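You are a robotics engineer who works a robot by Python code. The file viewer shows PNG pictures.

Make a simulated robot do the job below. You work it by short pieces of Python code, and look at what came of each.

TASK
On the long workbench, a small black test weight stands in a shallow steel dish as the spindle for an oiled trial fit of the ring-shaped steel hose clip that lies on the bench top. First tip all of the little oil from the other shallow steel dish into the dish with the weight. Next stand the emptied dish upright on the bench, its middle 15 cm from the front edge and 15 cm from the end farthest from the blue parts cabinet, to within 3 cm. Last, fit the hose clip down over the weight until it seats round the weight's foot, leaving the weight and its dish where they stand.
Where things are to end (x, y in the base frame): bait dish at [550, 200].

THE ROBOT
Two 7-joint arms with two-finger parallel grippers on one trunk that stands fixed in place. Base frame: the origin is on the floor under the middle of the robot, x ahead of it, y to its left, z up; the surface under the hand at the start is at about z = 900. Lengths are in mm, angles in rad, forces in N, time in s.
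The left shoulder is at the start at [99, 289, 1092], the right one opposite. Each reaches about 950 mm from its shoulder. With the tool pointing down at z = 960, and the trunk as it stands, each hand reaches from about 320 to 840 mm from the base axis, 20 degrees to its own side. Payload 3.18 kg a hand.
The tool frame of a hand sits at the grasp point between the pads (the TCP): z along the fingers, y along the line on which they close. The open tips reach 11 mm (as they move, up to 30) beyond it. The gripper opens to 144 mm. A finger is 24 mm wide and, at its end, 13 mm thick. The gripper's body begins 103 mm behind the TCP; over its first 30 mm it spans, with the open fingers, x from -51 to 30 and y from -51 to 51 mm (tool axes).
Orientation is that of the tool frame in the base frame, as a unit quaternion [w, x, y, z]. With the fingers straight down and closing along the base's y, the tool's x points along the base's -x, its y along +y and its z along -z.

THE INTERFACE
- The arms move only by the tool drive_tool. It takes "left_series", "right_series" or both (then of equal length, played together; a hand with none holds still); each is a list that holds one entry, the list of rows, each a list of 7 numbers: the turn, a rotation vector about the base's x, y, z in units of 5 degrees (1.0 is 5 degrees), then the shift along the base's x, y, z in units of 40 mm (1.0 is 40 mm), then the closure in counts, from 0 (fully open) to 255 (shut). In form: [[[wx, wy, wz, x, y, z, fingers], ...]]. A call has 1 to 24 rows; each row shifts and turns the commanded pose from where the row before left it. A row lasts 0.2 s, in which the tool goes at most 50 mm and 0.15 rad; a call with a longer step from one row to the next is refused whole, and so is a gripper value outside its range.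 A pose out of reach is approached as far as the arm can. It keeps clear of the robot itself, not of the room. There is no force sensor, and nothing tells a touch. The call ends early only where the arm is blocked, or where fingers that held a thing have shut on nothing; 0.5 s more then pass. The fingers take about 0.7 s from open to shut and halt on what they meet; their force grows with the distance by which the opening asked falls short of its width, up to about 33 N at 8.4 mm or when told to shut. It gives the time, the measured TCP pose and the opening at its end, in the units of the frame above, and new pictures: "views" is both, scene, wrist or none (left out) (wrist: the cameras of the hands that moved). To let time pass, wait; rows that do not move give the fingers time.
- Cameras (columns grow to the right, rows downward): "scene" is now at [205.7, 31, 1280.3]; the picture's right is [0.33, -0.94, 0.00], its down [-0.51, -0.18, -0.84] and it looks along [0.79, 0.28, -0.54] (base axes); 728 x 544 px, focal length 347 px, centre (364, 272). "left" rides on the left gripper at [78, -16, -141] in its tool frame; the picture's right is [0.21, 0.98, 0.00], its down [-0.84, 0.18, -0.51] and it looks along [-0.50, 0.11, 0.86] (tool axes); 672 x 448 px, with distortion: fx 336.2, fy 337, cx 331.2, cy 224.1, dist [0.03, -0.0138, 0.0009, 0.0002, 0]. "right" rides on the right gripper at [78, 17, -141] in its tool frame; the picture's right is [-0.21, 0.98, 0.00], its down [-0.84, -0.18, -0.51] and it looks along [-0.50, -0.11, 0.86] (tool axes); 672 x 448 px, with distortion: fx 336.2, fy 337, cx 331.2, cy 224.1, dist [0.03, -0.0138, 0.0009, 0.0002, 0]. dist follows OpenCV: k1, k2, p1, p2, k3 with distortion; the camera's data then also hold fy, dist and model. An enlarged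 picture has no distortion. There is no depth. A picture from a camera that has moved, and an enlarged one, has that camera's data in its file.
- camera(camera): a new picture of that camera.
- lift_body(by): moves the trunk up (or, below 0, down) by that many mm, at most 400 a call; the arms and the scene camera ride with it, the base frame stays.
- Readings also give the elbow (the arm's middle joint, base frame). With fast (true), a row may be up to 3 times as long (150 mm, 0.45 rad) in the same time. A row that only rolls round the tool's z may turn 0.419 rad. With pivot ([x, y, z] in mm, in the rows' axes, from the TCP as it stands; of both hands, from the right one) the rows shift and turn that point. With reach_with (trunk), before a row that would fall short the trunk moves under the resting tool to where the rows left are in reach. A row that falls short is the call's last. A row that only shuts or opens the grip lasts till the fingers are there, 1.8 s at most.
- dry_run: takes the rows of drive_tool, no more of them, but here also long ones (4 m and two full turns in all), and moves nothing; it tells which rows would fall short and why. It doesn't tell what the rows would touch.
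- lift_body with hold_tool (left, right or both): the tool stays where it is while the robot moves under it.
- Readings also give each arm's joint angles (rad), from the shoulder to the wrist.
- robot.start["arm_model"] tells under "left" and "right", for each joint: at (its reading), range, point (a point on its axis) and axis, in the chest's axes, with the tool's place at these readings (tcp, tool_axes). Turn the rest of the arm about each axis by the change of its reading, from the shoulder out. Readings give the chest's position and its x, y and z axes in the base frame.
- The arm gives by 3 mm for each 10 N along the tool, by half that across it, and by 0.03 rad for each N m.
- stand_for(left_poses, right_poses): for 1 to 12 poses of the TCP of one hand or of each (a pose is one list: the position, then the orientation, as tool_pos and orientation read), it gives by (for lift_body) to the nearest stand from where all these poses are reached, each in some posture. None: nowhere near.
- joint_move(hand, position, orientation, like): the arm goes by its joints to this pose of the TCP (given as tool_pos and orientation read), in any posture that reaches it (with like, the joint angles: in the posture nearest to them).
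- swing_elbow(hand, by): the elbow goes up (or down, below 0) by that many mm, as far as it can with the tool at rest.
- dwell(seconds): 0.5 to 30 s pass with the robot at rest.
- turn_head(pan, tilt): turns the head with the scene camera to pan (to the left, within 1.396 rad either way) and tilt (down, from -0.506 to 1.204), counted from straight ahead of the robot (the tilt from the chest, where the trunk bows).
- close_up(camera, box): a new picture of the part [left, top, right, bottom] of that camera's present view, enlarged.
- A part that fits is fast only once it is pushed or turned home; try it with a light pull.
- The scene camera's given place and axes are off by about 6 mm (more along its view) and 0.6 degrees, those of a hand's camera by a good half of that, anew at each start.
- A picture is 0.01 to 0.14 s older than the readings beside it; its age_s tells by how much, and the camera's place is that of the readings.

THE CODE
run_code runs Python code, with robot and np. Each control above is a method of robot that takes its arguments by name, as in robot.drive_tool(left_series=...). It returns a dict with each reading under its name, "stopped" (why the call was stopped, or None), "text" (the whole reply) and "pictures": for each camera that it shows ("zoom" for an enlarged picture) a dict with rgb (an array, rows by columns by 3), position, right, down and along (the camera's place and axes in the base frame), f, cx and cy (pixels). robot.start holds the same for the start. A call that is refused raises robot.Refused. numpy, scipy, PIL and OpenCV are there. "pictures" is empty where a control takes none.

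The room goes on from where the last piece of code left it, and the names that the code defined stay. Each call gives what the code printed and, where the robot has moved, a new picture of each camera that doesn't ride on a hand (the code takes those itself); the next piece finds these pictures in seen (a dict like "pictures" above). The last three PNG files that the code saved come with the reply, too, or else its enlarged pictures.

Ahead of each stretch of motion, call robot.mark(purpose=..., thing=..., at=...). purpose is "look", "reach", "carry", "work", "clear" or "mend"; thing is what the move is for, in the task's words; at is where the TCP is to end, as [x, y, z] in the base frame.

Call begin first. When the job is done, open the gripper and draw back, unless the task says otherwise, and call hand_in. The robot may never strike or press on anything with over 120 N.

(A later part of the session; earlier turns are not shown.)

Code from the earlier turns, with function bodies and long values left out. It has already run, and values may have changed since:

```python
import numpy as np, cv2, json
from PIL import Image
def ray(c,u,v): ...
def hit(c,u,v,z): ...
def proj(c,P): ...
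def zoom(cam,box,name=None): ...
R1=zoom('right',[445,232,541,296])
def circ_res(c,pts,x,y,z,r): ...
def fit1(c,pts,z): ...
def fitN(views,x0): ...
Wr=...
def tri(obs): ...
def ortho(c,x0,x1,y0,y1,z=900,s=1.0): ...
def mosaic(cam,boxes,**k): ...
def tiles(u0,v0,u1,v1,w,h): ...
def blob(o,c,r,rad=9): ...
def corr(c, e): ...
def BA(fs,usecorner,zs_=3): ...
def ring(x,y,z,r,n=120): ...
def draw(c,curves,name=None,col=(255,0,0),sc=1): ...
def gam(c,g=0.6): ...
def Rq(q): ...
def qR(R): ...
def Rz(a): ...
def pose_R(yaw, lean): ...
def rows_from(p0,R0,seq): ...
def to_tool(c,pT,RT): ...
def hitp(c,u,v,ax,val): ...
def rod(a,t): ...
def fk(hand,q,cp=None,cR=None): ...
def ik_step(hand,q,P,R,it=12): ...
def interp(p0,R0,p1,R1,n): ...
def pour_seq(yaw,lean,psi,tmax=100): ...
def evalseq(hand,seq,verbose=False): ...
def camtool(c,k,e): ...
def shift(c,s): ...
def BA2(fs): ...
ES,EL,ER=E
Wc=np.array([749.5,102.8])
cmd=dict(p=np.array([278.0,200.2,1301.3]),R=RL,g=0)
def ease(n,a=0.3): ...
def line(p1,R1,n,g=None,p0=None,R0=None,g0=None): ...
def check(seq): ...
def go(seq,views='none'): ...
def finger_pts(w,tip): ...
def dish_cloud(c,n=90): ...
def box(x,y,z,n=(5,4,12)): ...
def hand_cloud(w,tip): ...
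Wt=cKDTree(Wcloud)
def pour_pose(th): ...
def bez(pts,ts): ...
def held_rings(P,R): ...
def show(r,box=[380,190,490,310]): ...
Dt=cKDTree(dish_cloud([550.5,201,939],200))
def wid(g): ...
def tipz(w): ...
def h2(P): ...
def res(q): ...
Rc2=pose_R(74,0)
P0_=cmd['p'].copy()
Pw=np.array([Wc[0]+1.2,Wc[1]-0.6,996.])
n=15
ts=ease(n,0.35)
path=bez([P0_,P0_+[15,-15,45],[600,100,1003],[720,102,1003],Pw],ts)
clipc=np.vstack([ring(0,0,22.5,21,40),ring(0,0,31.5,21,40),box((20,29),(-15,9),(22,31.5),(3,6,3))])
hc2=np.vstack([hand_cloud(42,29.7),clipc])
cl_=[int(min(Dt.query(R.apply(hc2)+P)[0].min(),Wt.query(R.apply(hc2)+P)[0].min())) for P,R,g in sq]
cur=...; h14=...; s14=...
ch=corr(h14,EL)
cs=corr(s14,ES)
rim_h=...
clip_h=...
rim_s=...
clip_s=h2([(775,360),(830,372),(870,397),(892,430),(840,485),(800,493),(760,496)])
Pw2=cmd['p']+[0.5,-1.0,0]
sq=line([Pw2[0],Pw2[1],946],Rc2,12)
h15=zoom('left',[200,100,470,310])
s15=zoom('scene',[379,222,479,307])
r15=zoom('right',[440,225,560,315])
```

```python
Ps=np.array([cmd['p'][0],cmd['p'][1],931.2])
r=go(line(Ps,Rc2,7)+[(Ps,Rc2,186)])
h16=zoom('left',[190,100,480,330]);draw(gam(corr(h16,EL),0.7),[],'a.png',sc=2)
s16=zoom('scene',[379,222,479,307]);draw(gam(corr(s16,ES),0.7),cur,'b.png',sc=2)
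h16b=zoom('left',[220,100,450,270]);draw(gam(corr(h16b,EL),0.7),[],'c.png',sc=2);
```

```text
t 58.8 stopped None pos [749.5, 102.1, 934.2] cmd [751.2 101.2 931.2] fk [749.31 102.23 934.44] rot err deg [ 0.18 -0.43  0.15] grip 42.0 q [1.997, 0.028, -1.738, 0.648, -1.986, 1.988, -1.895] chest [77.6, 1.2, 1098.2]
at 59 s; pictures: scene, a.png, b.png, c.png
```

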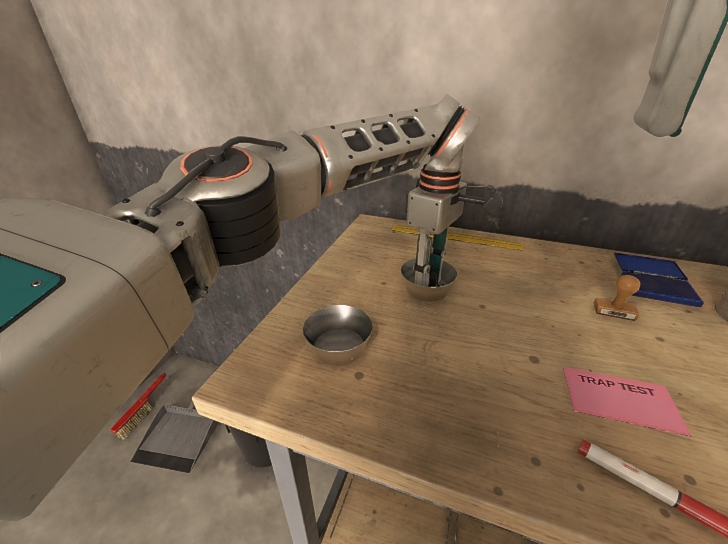

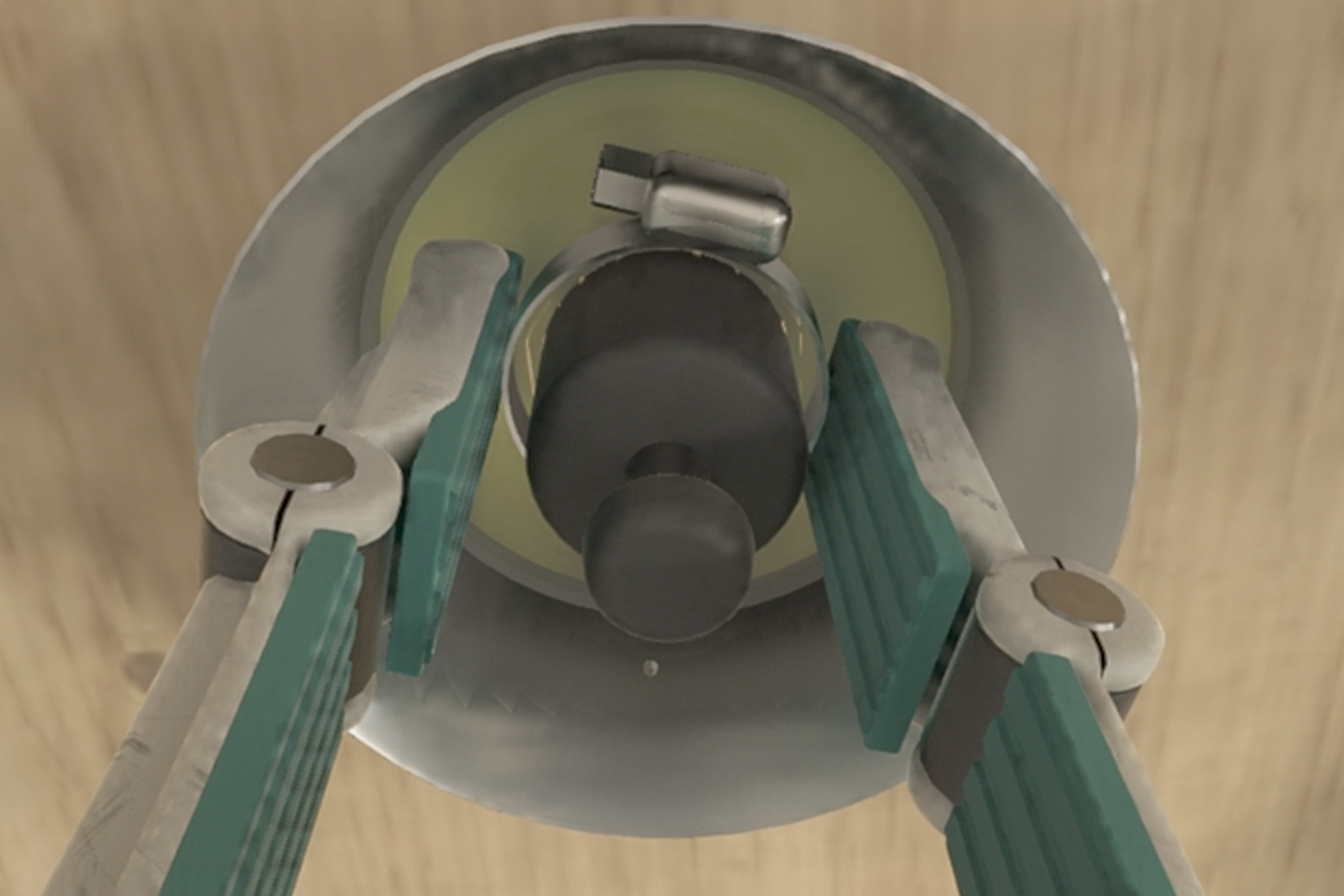

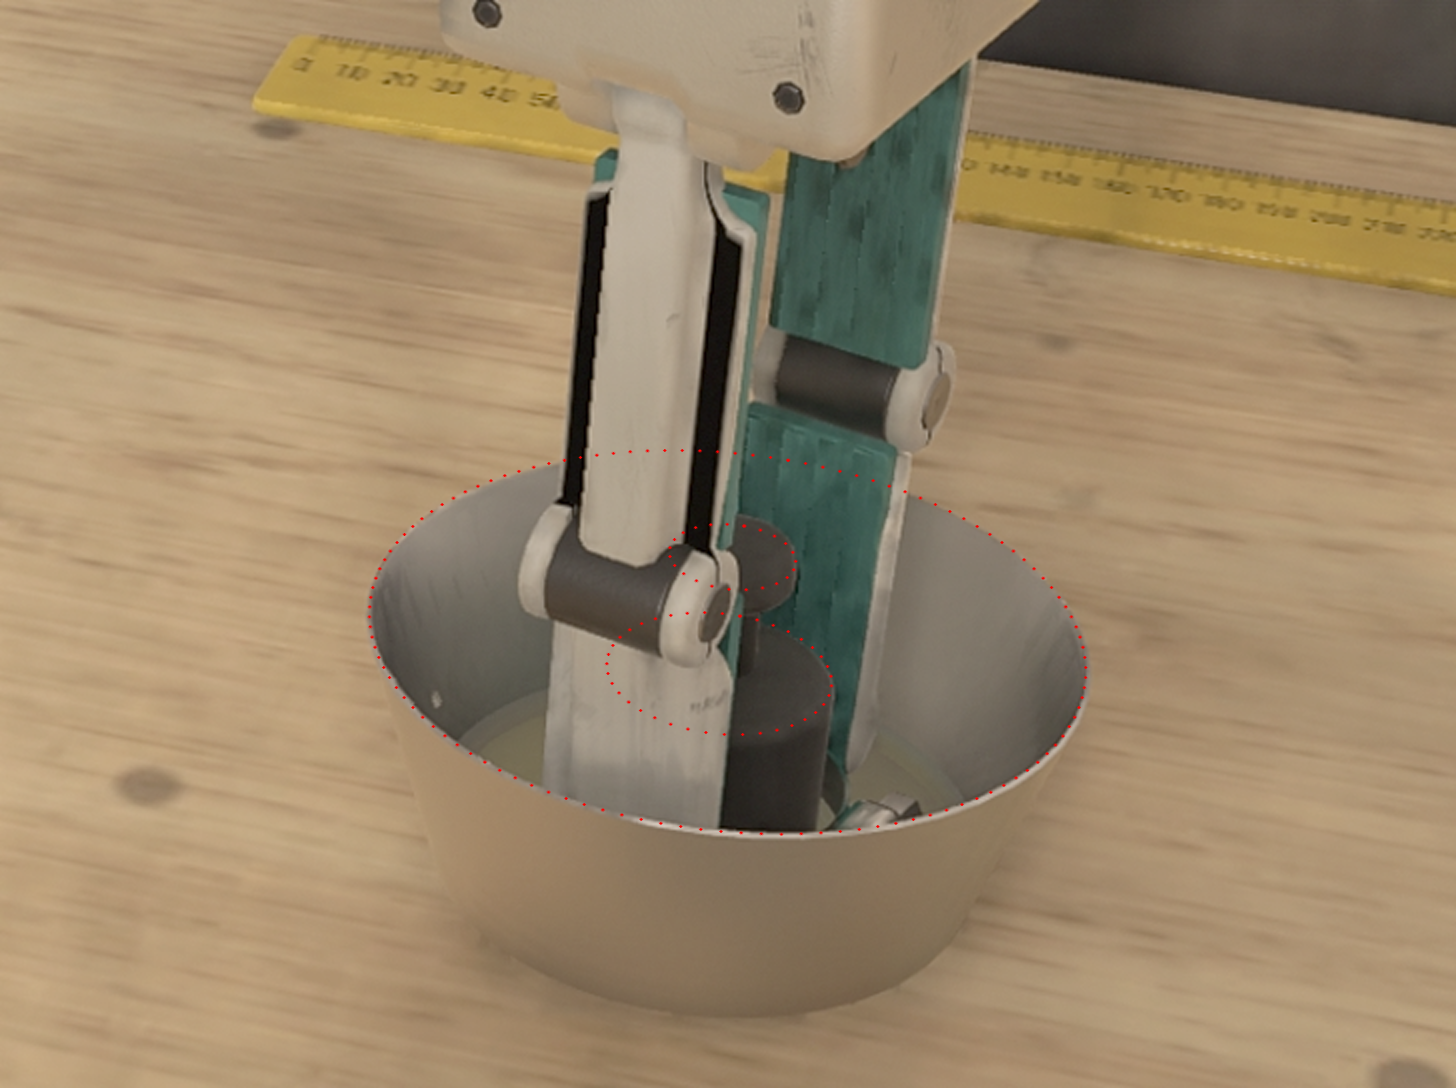

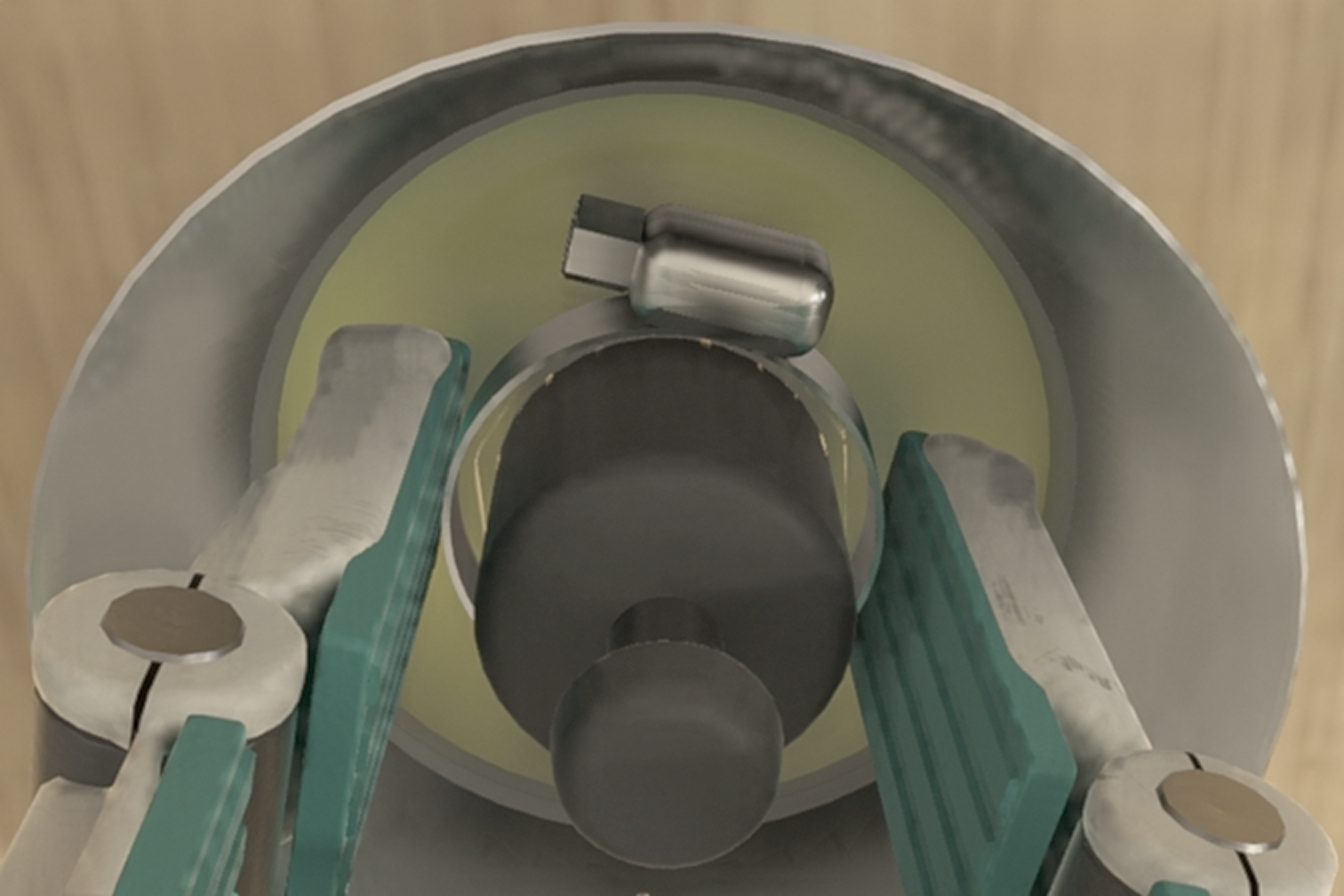

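```python
robot.mark(purpose='clear',thing='hose clip',at=[620,150,1080])
Pr=Ps+[0,0,2.5]
r=go([(Ps+[0,0,1.5],Rc2,186),(Pr,Rc2,174),(Pr,Rc2,174)])
h17=zoom('left',[220,100,450,270]);draw(gam(corr(h17,EL),0.7),[],'a.png',sc=2);
```

```text
t 59.5 stopped None pos [749.6, 101.2, 934.9] cmd [751.2 101.2 933.7] fk [749.77 103.94 933.6 ] rot err deg [-0.16  0.02  0.06] grip 45.7 q [1.997, 0.023, -1.742, 0.63, -1.983, 1.998, -1.909] chest [78.1, 1.2, 1097.8]
at 60 s; pictures: scene, a.png
```

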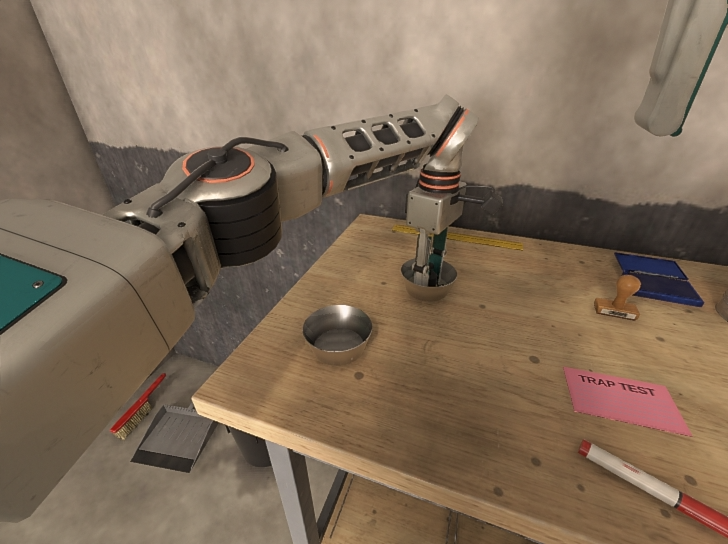

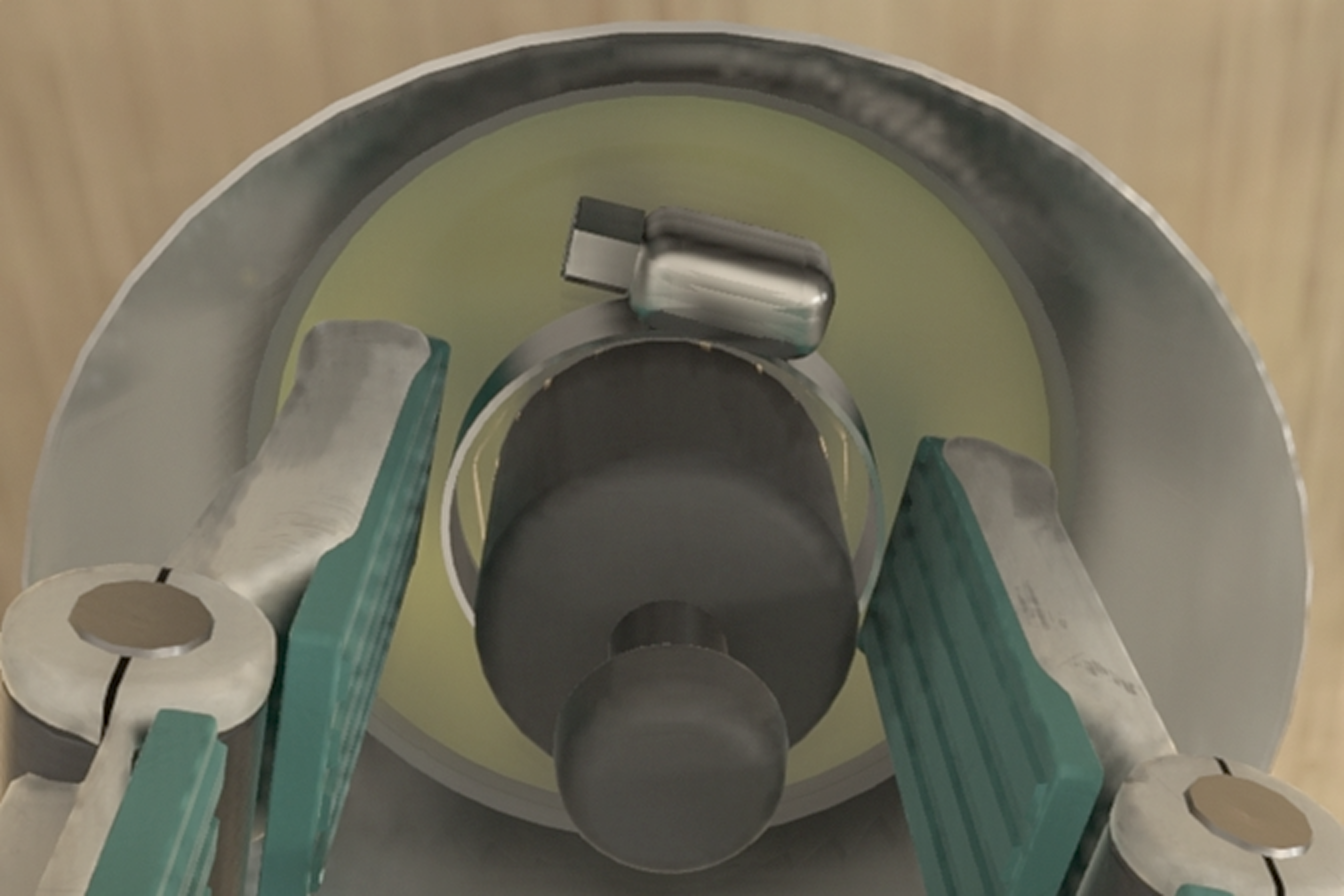

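```python
r=go(line([Pr[0],Pr[1],998],Rc2,10))
h18=zoom('left',[220,70,450,250]);draw(gam(corr(h18,EL),0.7),[],'a.png',sc=2)
s18=zoom('scene',[379,222,479,307]);draw(gam(corr(s18,ES),0.7),cur,'b.png',sc=2)
r18=zoom('right',[440,225,560,315]);draw(gam(corr(r18,ER),0.7),[ring(749.6,101.7,911.2,20.5,40)],'c.png',sc=2);
```

```text
t 61.8 stopped None pos [749.9, 100.9, 999.6] cmd [751.2 101.2 998. ] fk [749.5  102.25 998.61] rot err deg [-0.23  0.11  0.06] grip 45.7 q [2.089, -0.065, -1.799, 0.442, -1.965, 2.14, -2.089] chest [78.0, 1.1, 1098.0]
at 62 s; pictures: scene, a.png, b.png, c.png
```

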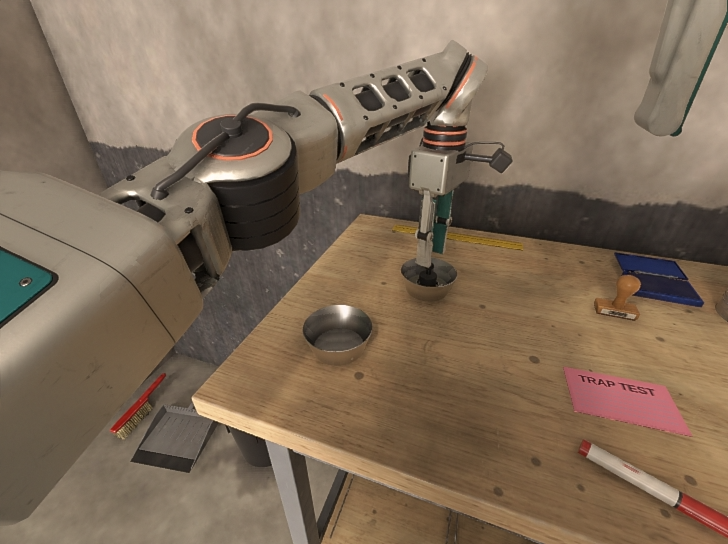

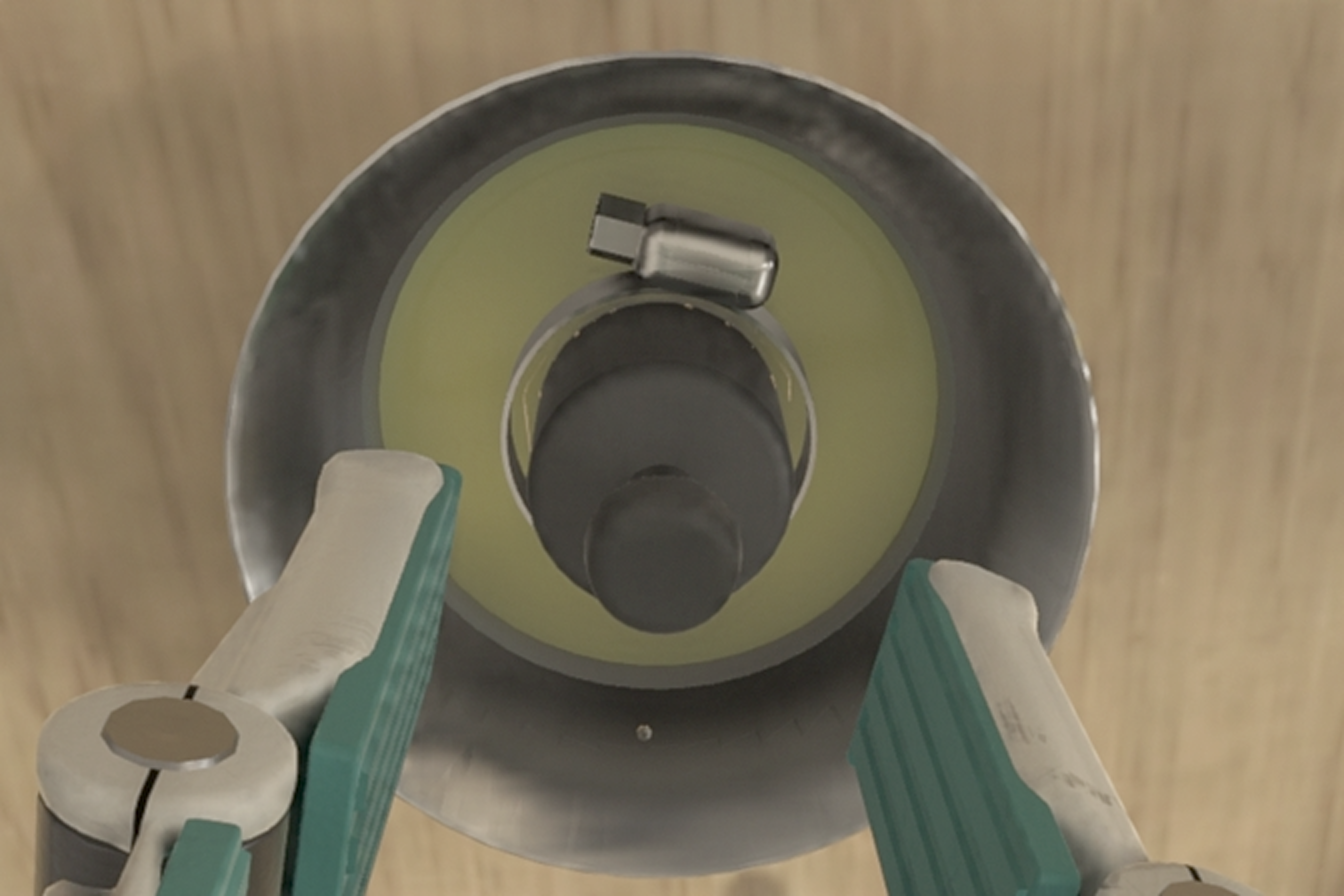

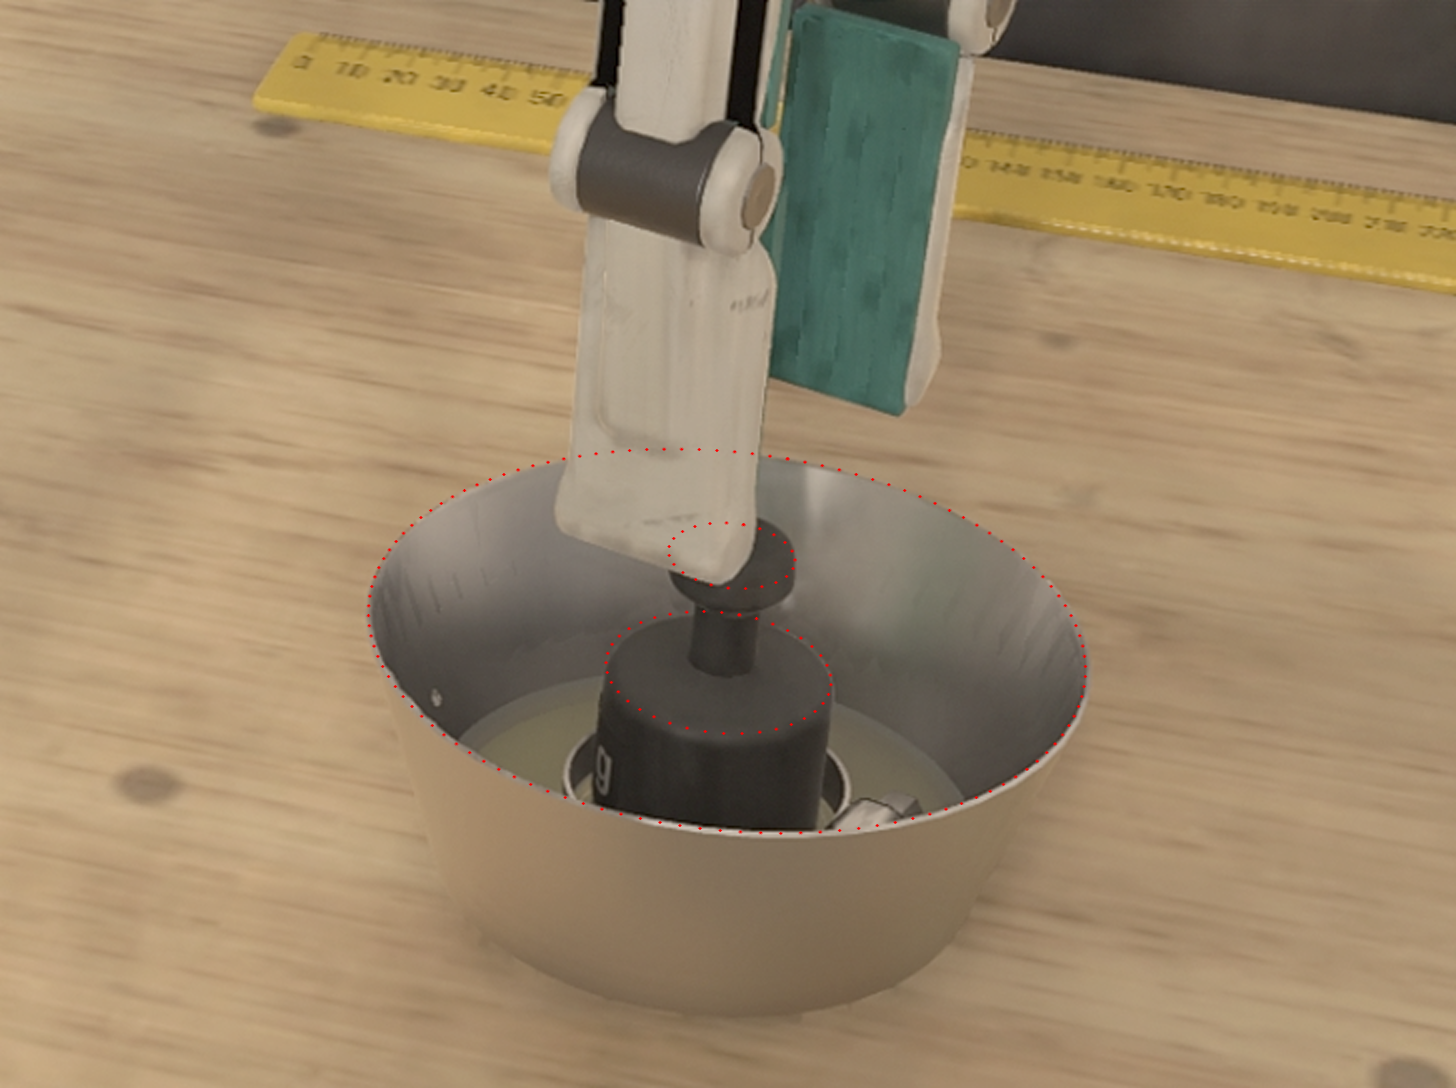

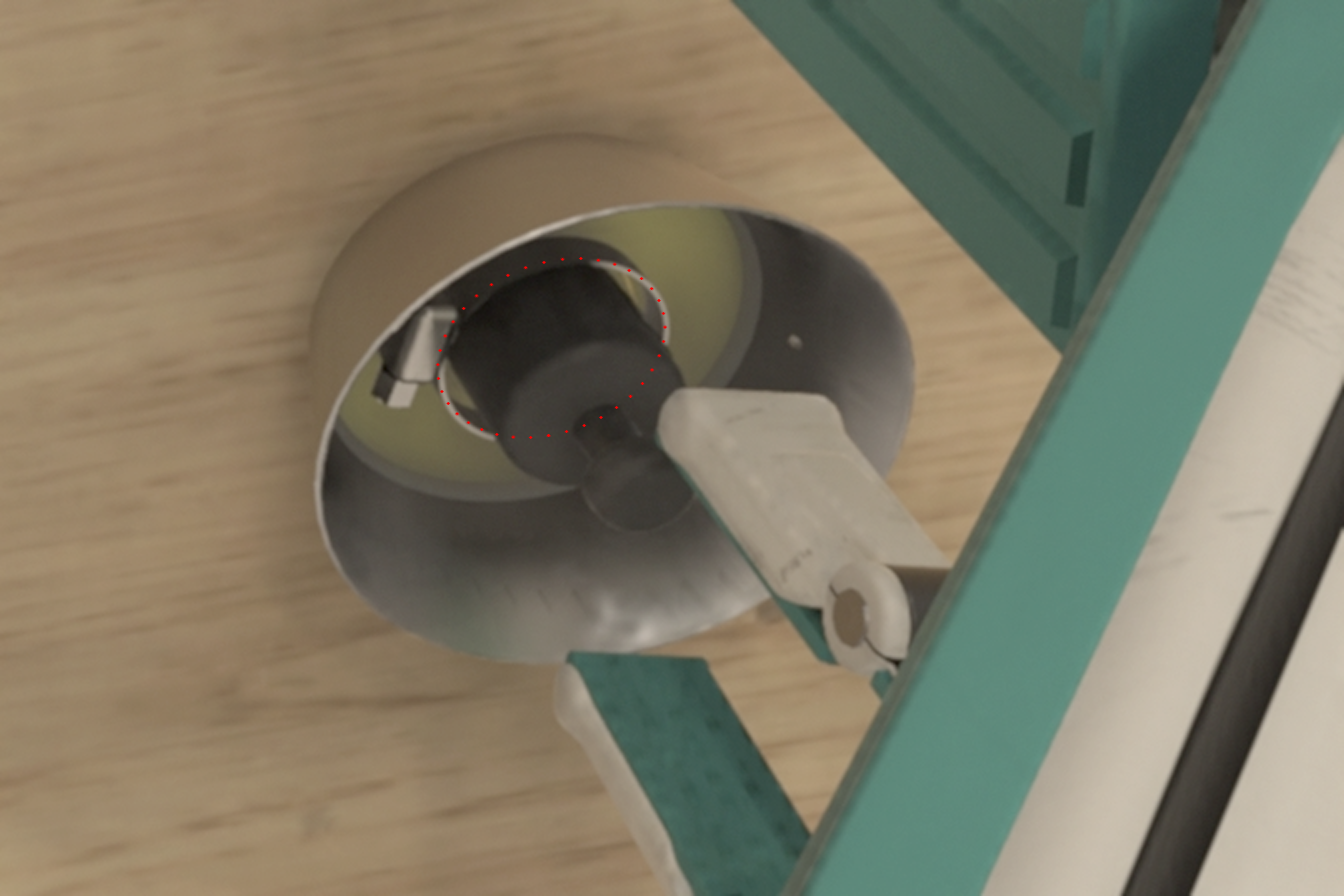

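```python
sq=line([620,150,1080],Rc2,10,g=0)
if check(sq):
    r=go(sq)
    s19=zoom('scene',[185,240,485,440]);draw(corr(s19,ES),[ring(550,200,939.1,51.5),ring(*Wc,939,51.5),np.linspace([400,350,899],[400,0,899],60),np.linspace([400,350,899],[900,350,899],60)],'a.png',sc=2)
    Image.fromarray(robot.camera(camera='left')['pictures']['left']['rgb']).resize((1344,896),Image.BICUBIC).save('b.png')
    Image.fromarray(robot.camera(camera='right')['pictures']['right']['rgb']).save('c.png')
```

```text
rows 10 max step mm 23.175849498993585 rad 0.0
every row is in reach
t 64.4 stopped None pos [619.0, 149.7, 1080.1] cmd [ 620.  150. 1080.] fk [ 619.66  150.1  1080.36] rot err deg [-0.02 -0.16  0.06] grip 144.0 q [2.286, 0.4, -1.642, 1.335, -1.963, 2.229, -1.682] chest [80.2, -0.2, 1096.3]
at 64 s; pictures: scene, a.png, b.png, c.png
```

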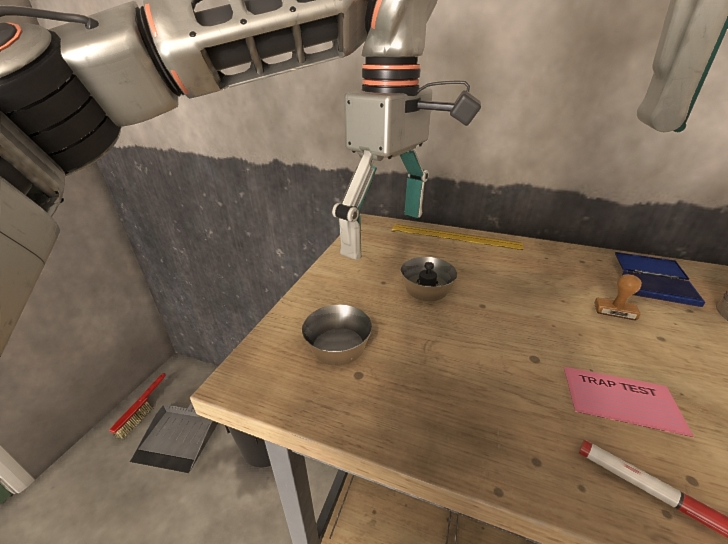

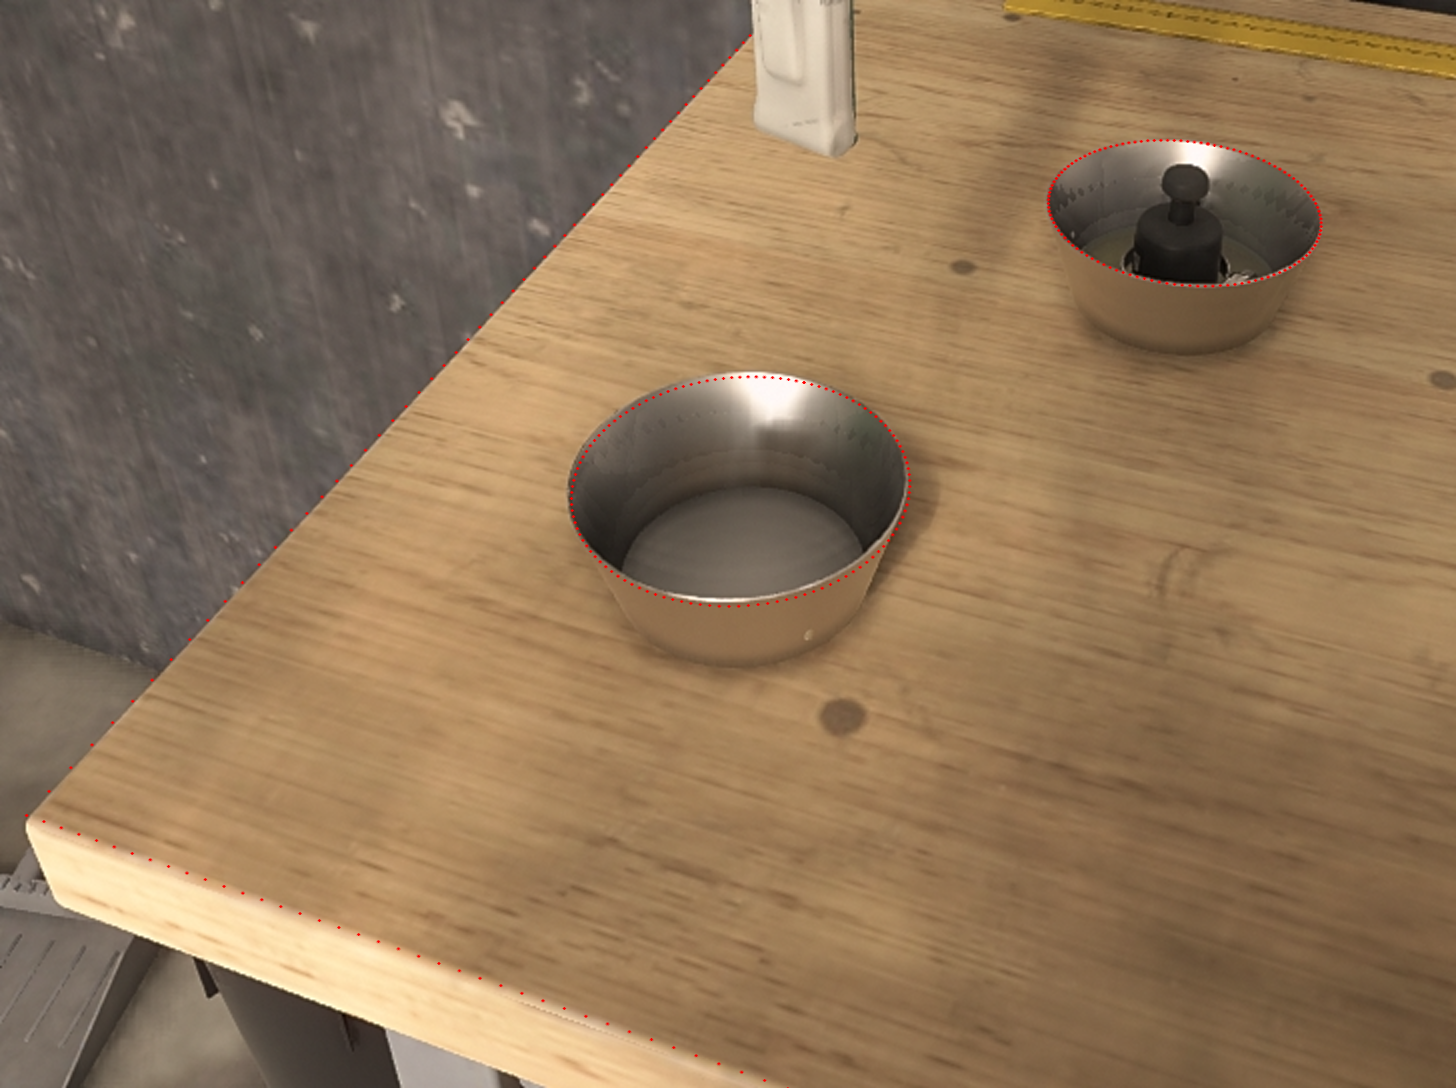

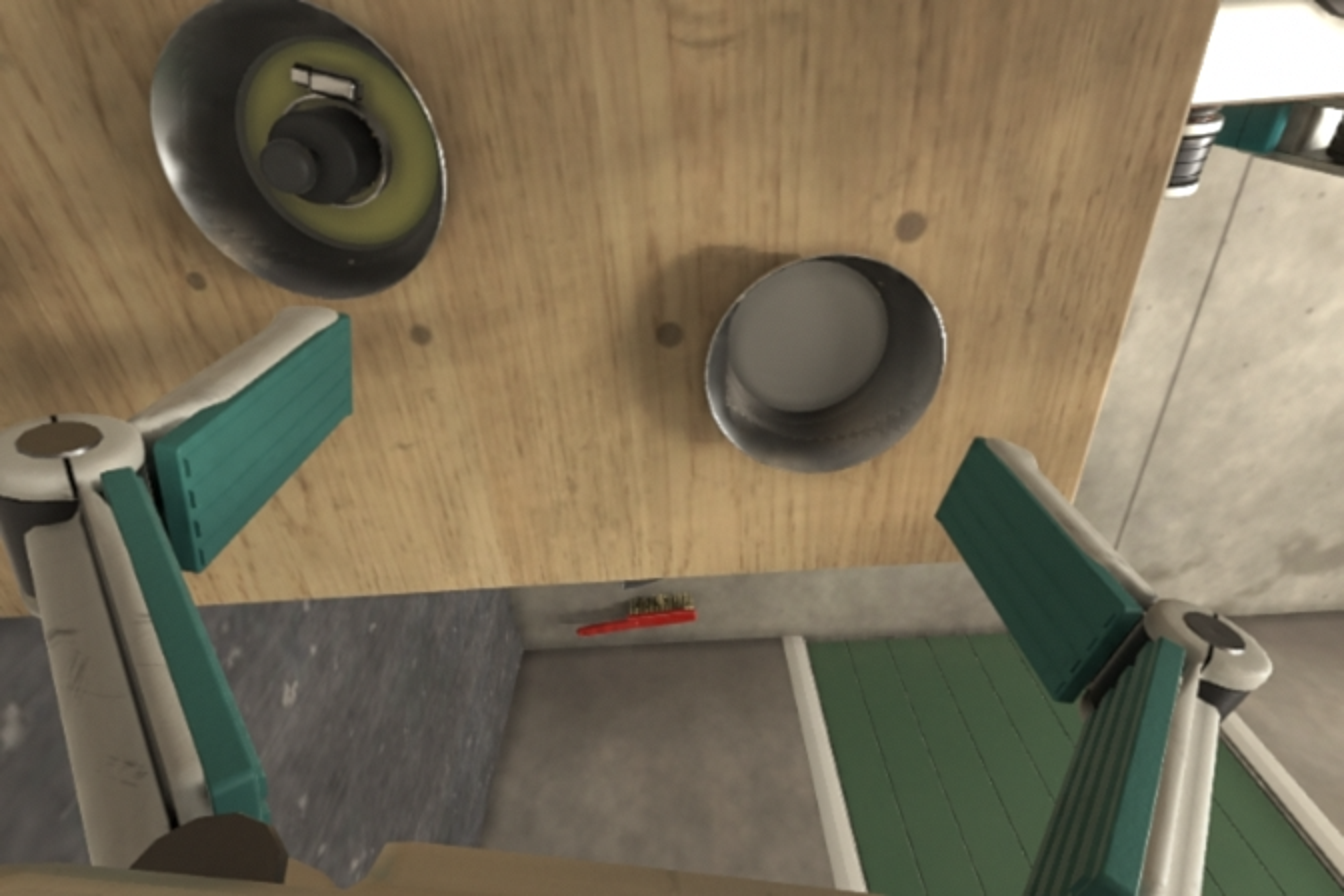

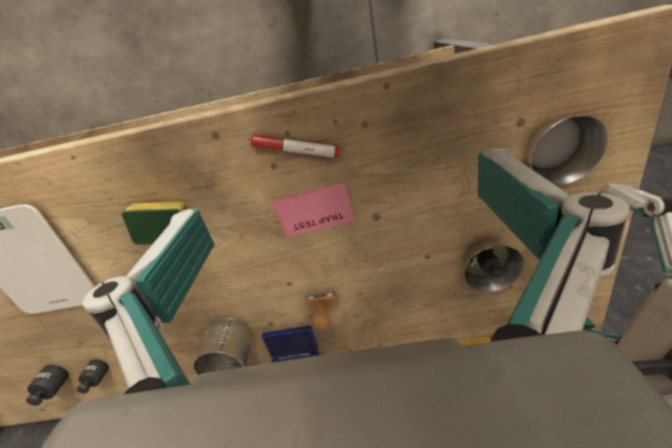

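Request:
hand_in()

```text
Handed in.
```

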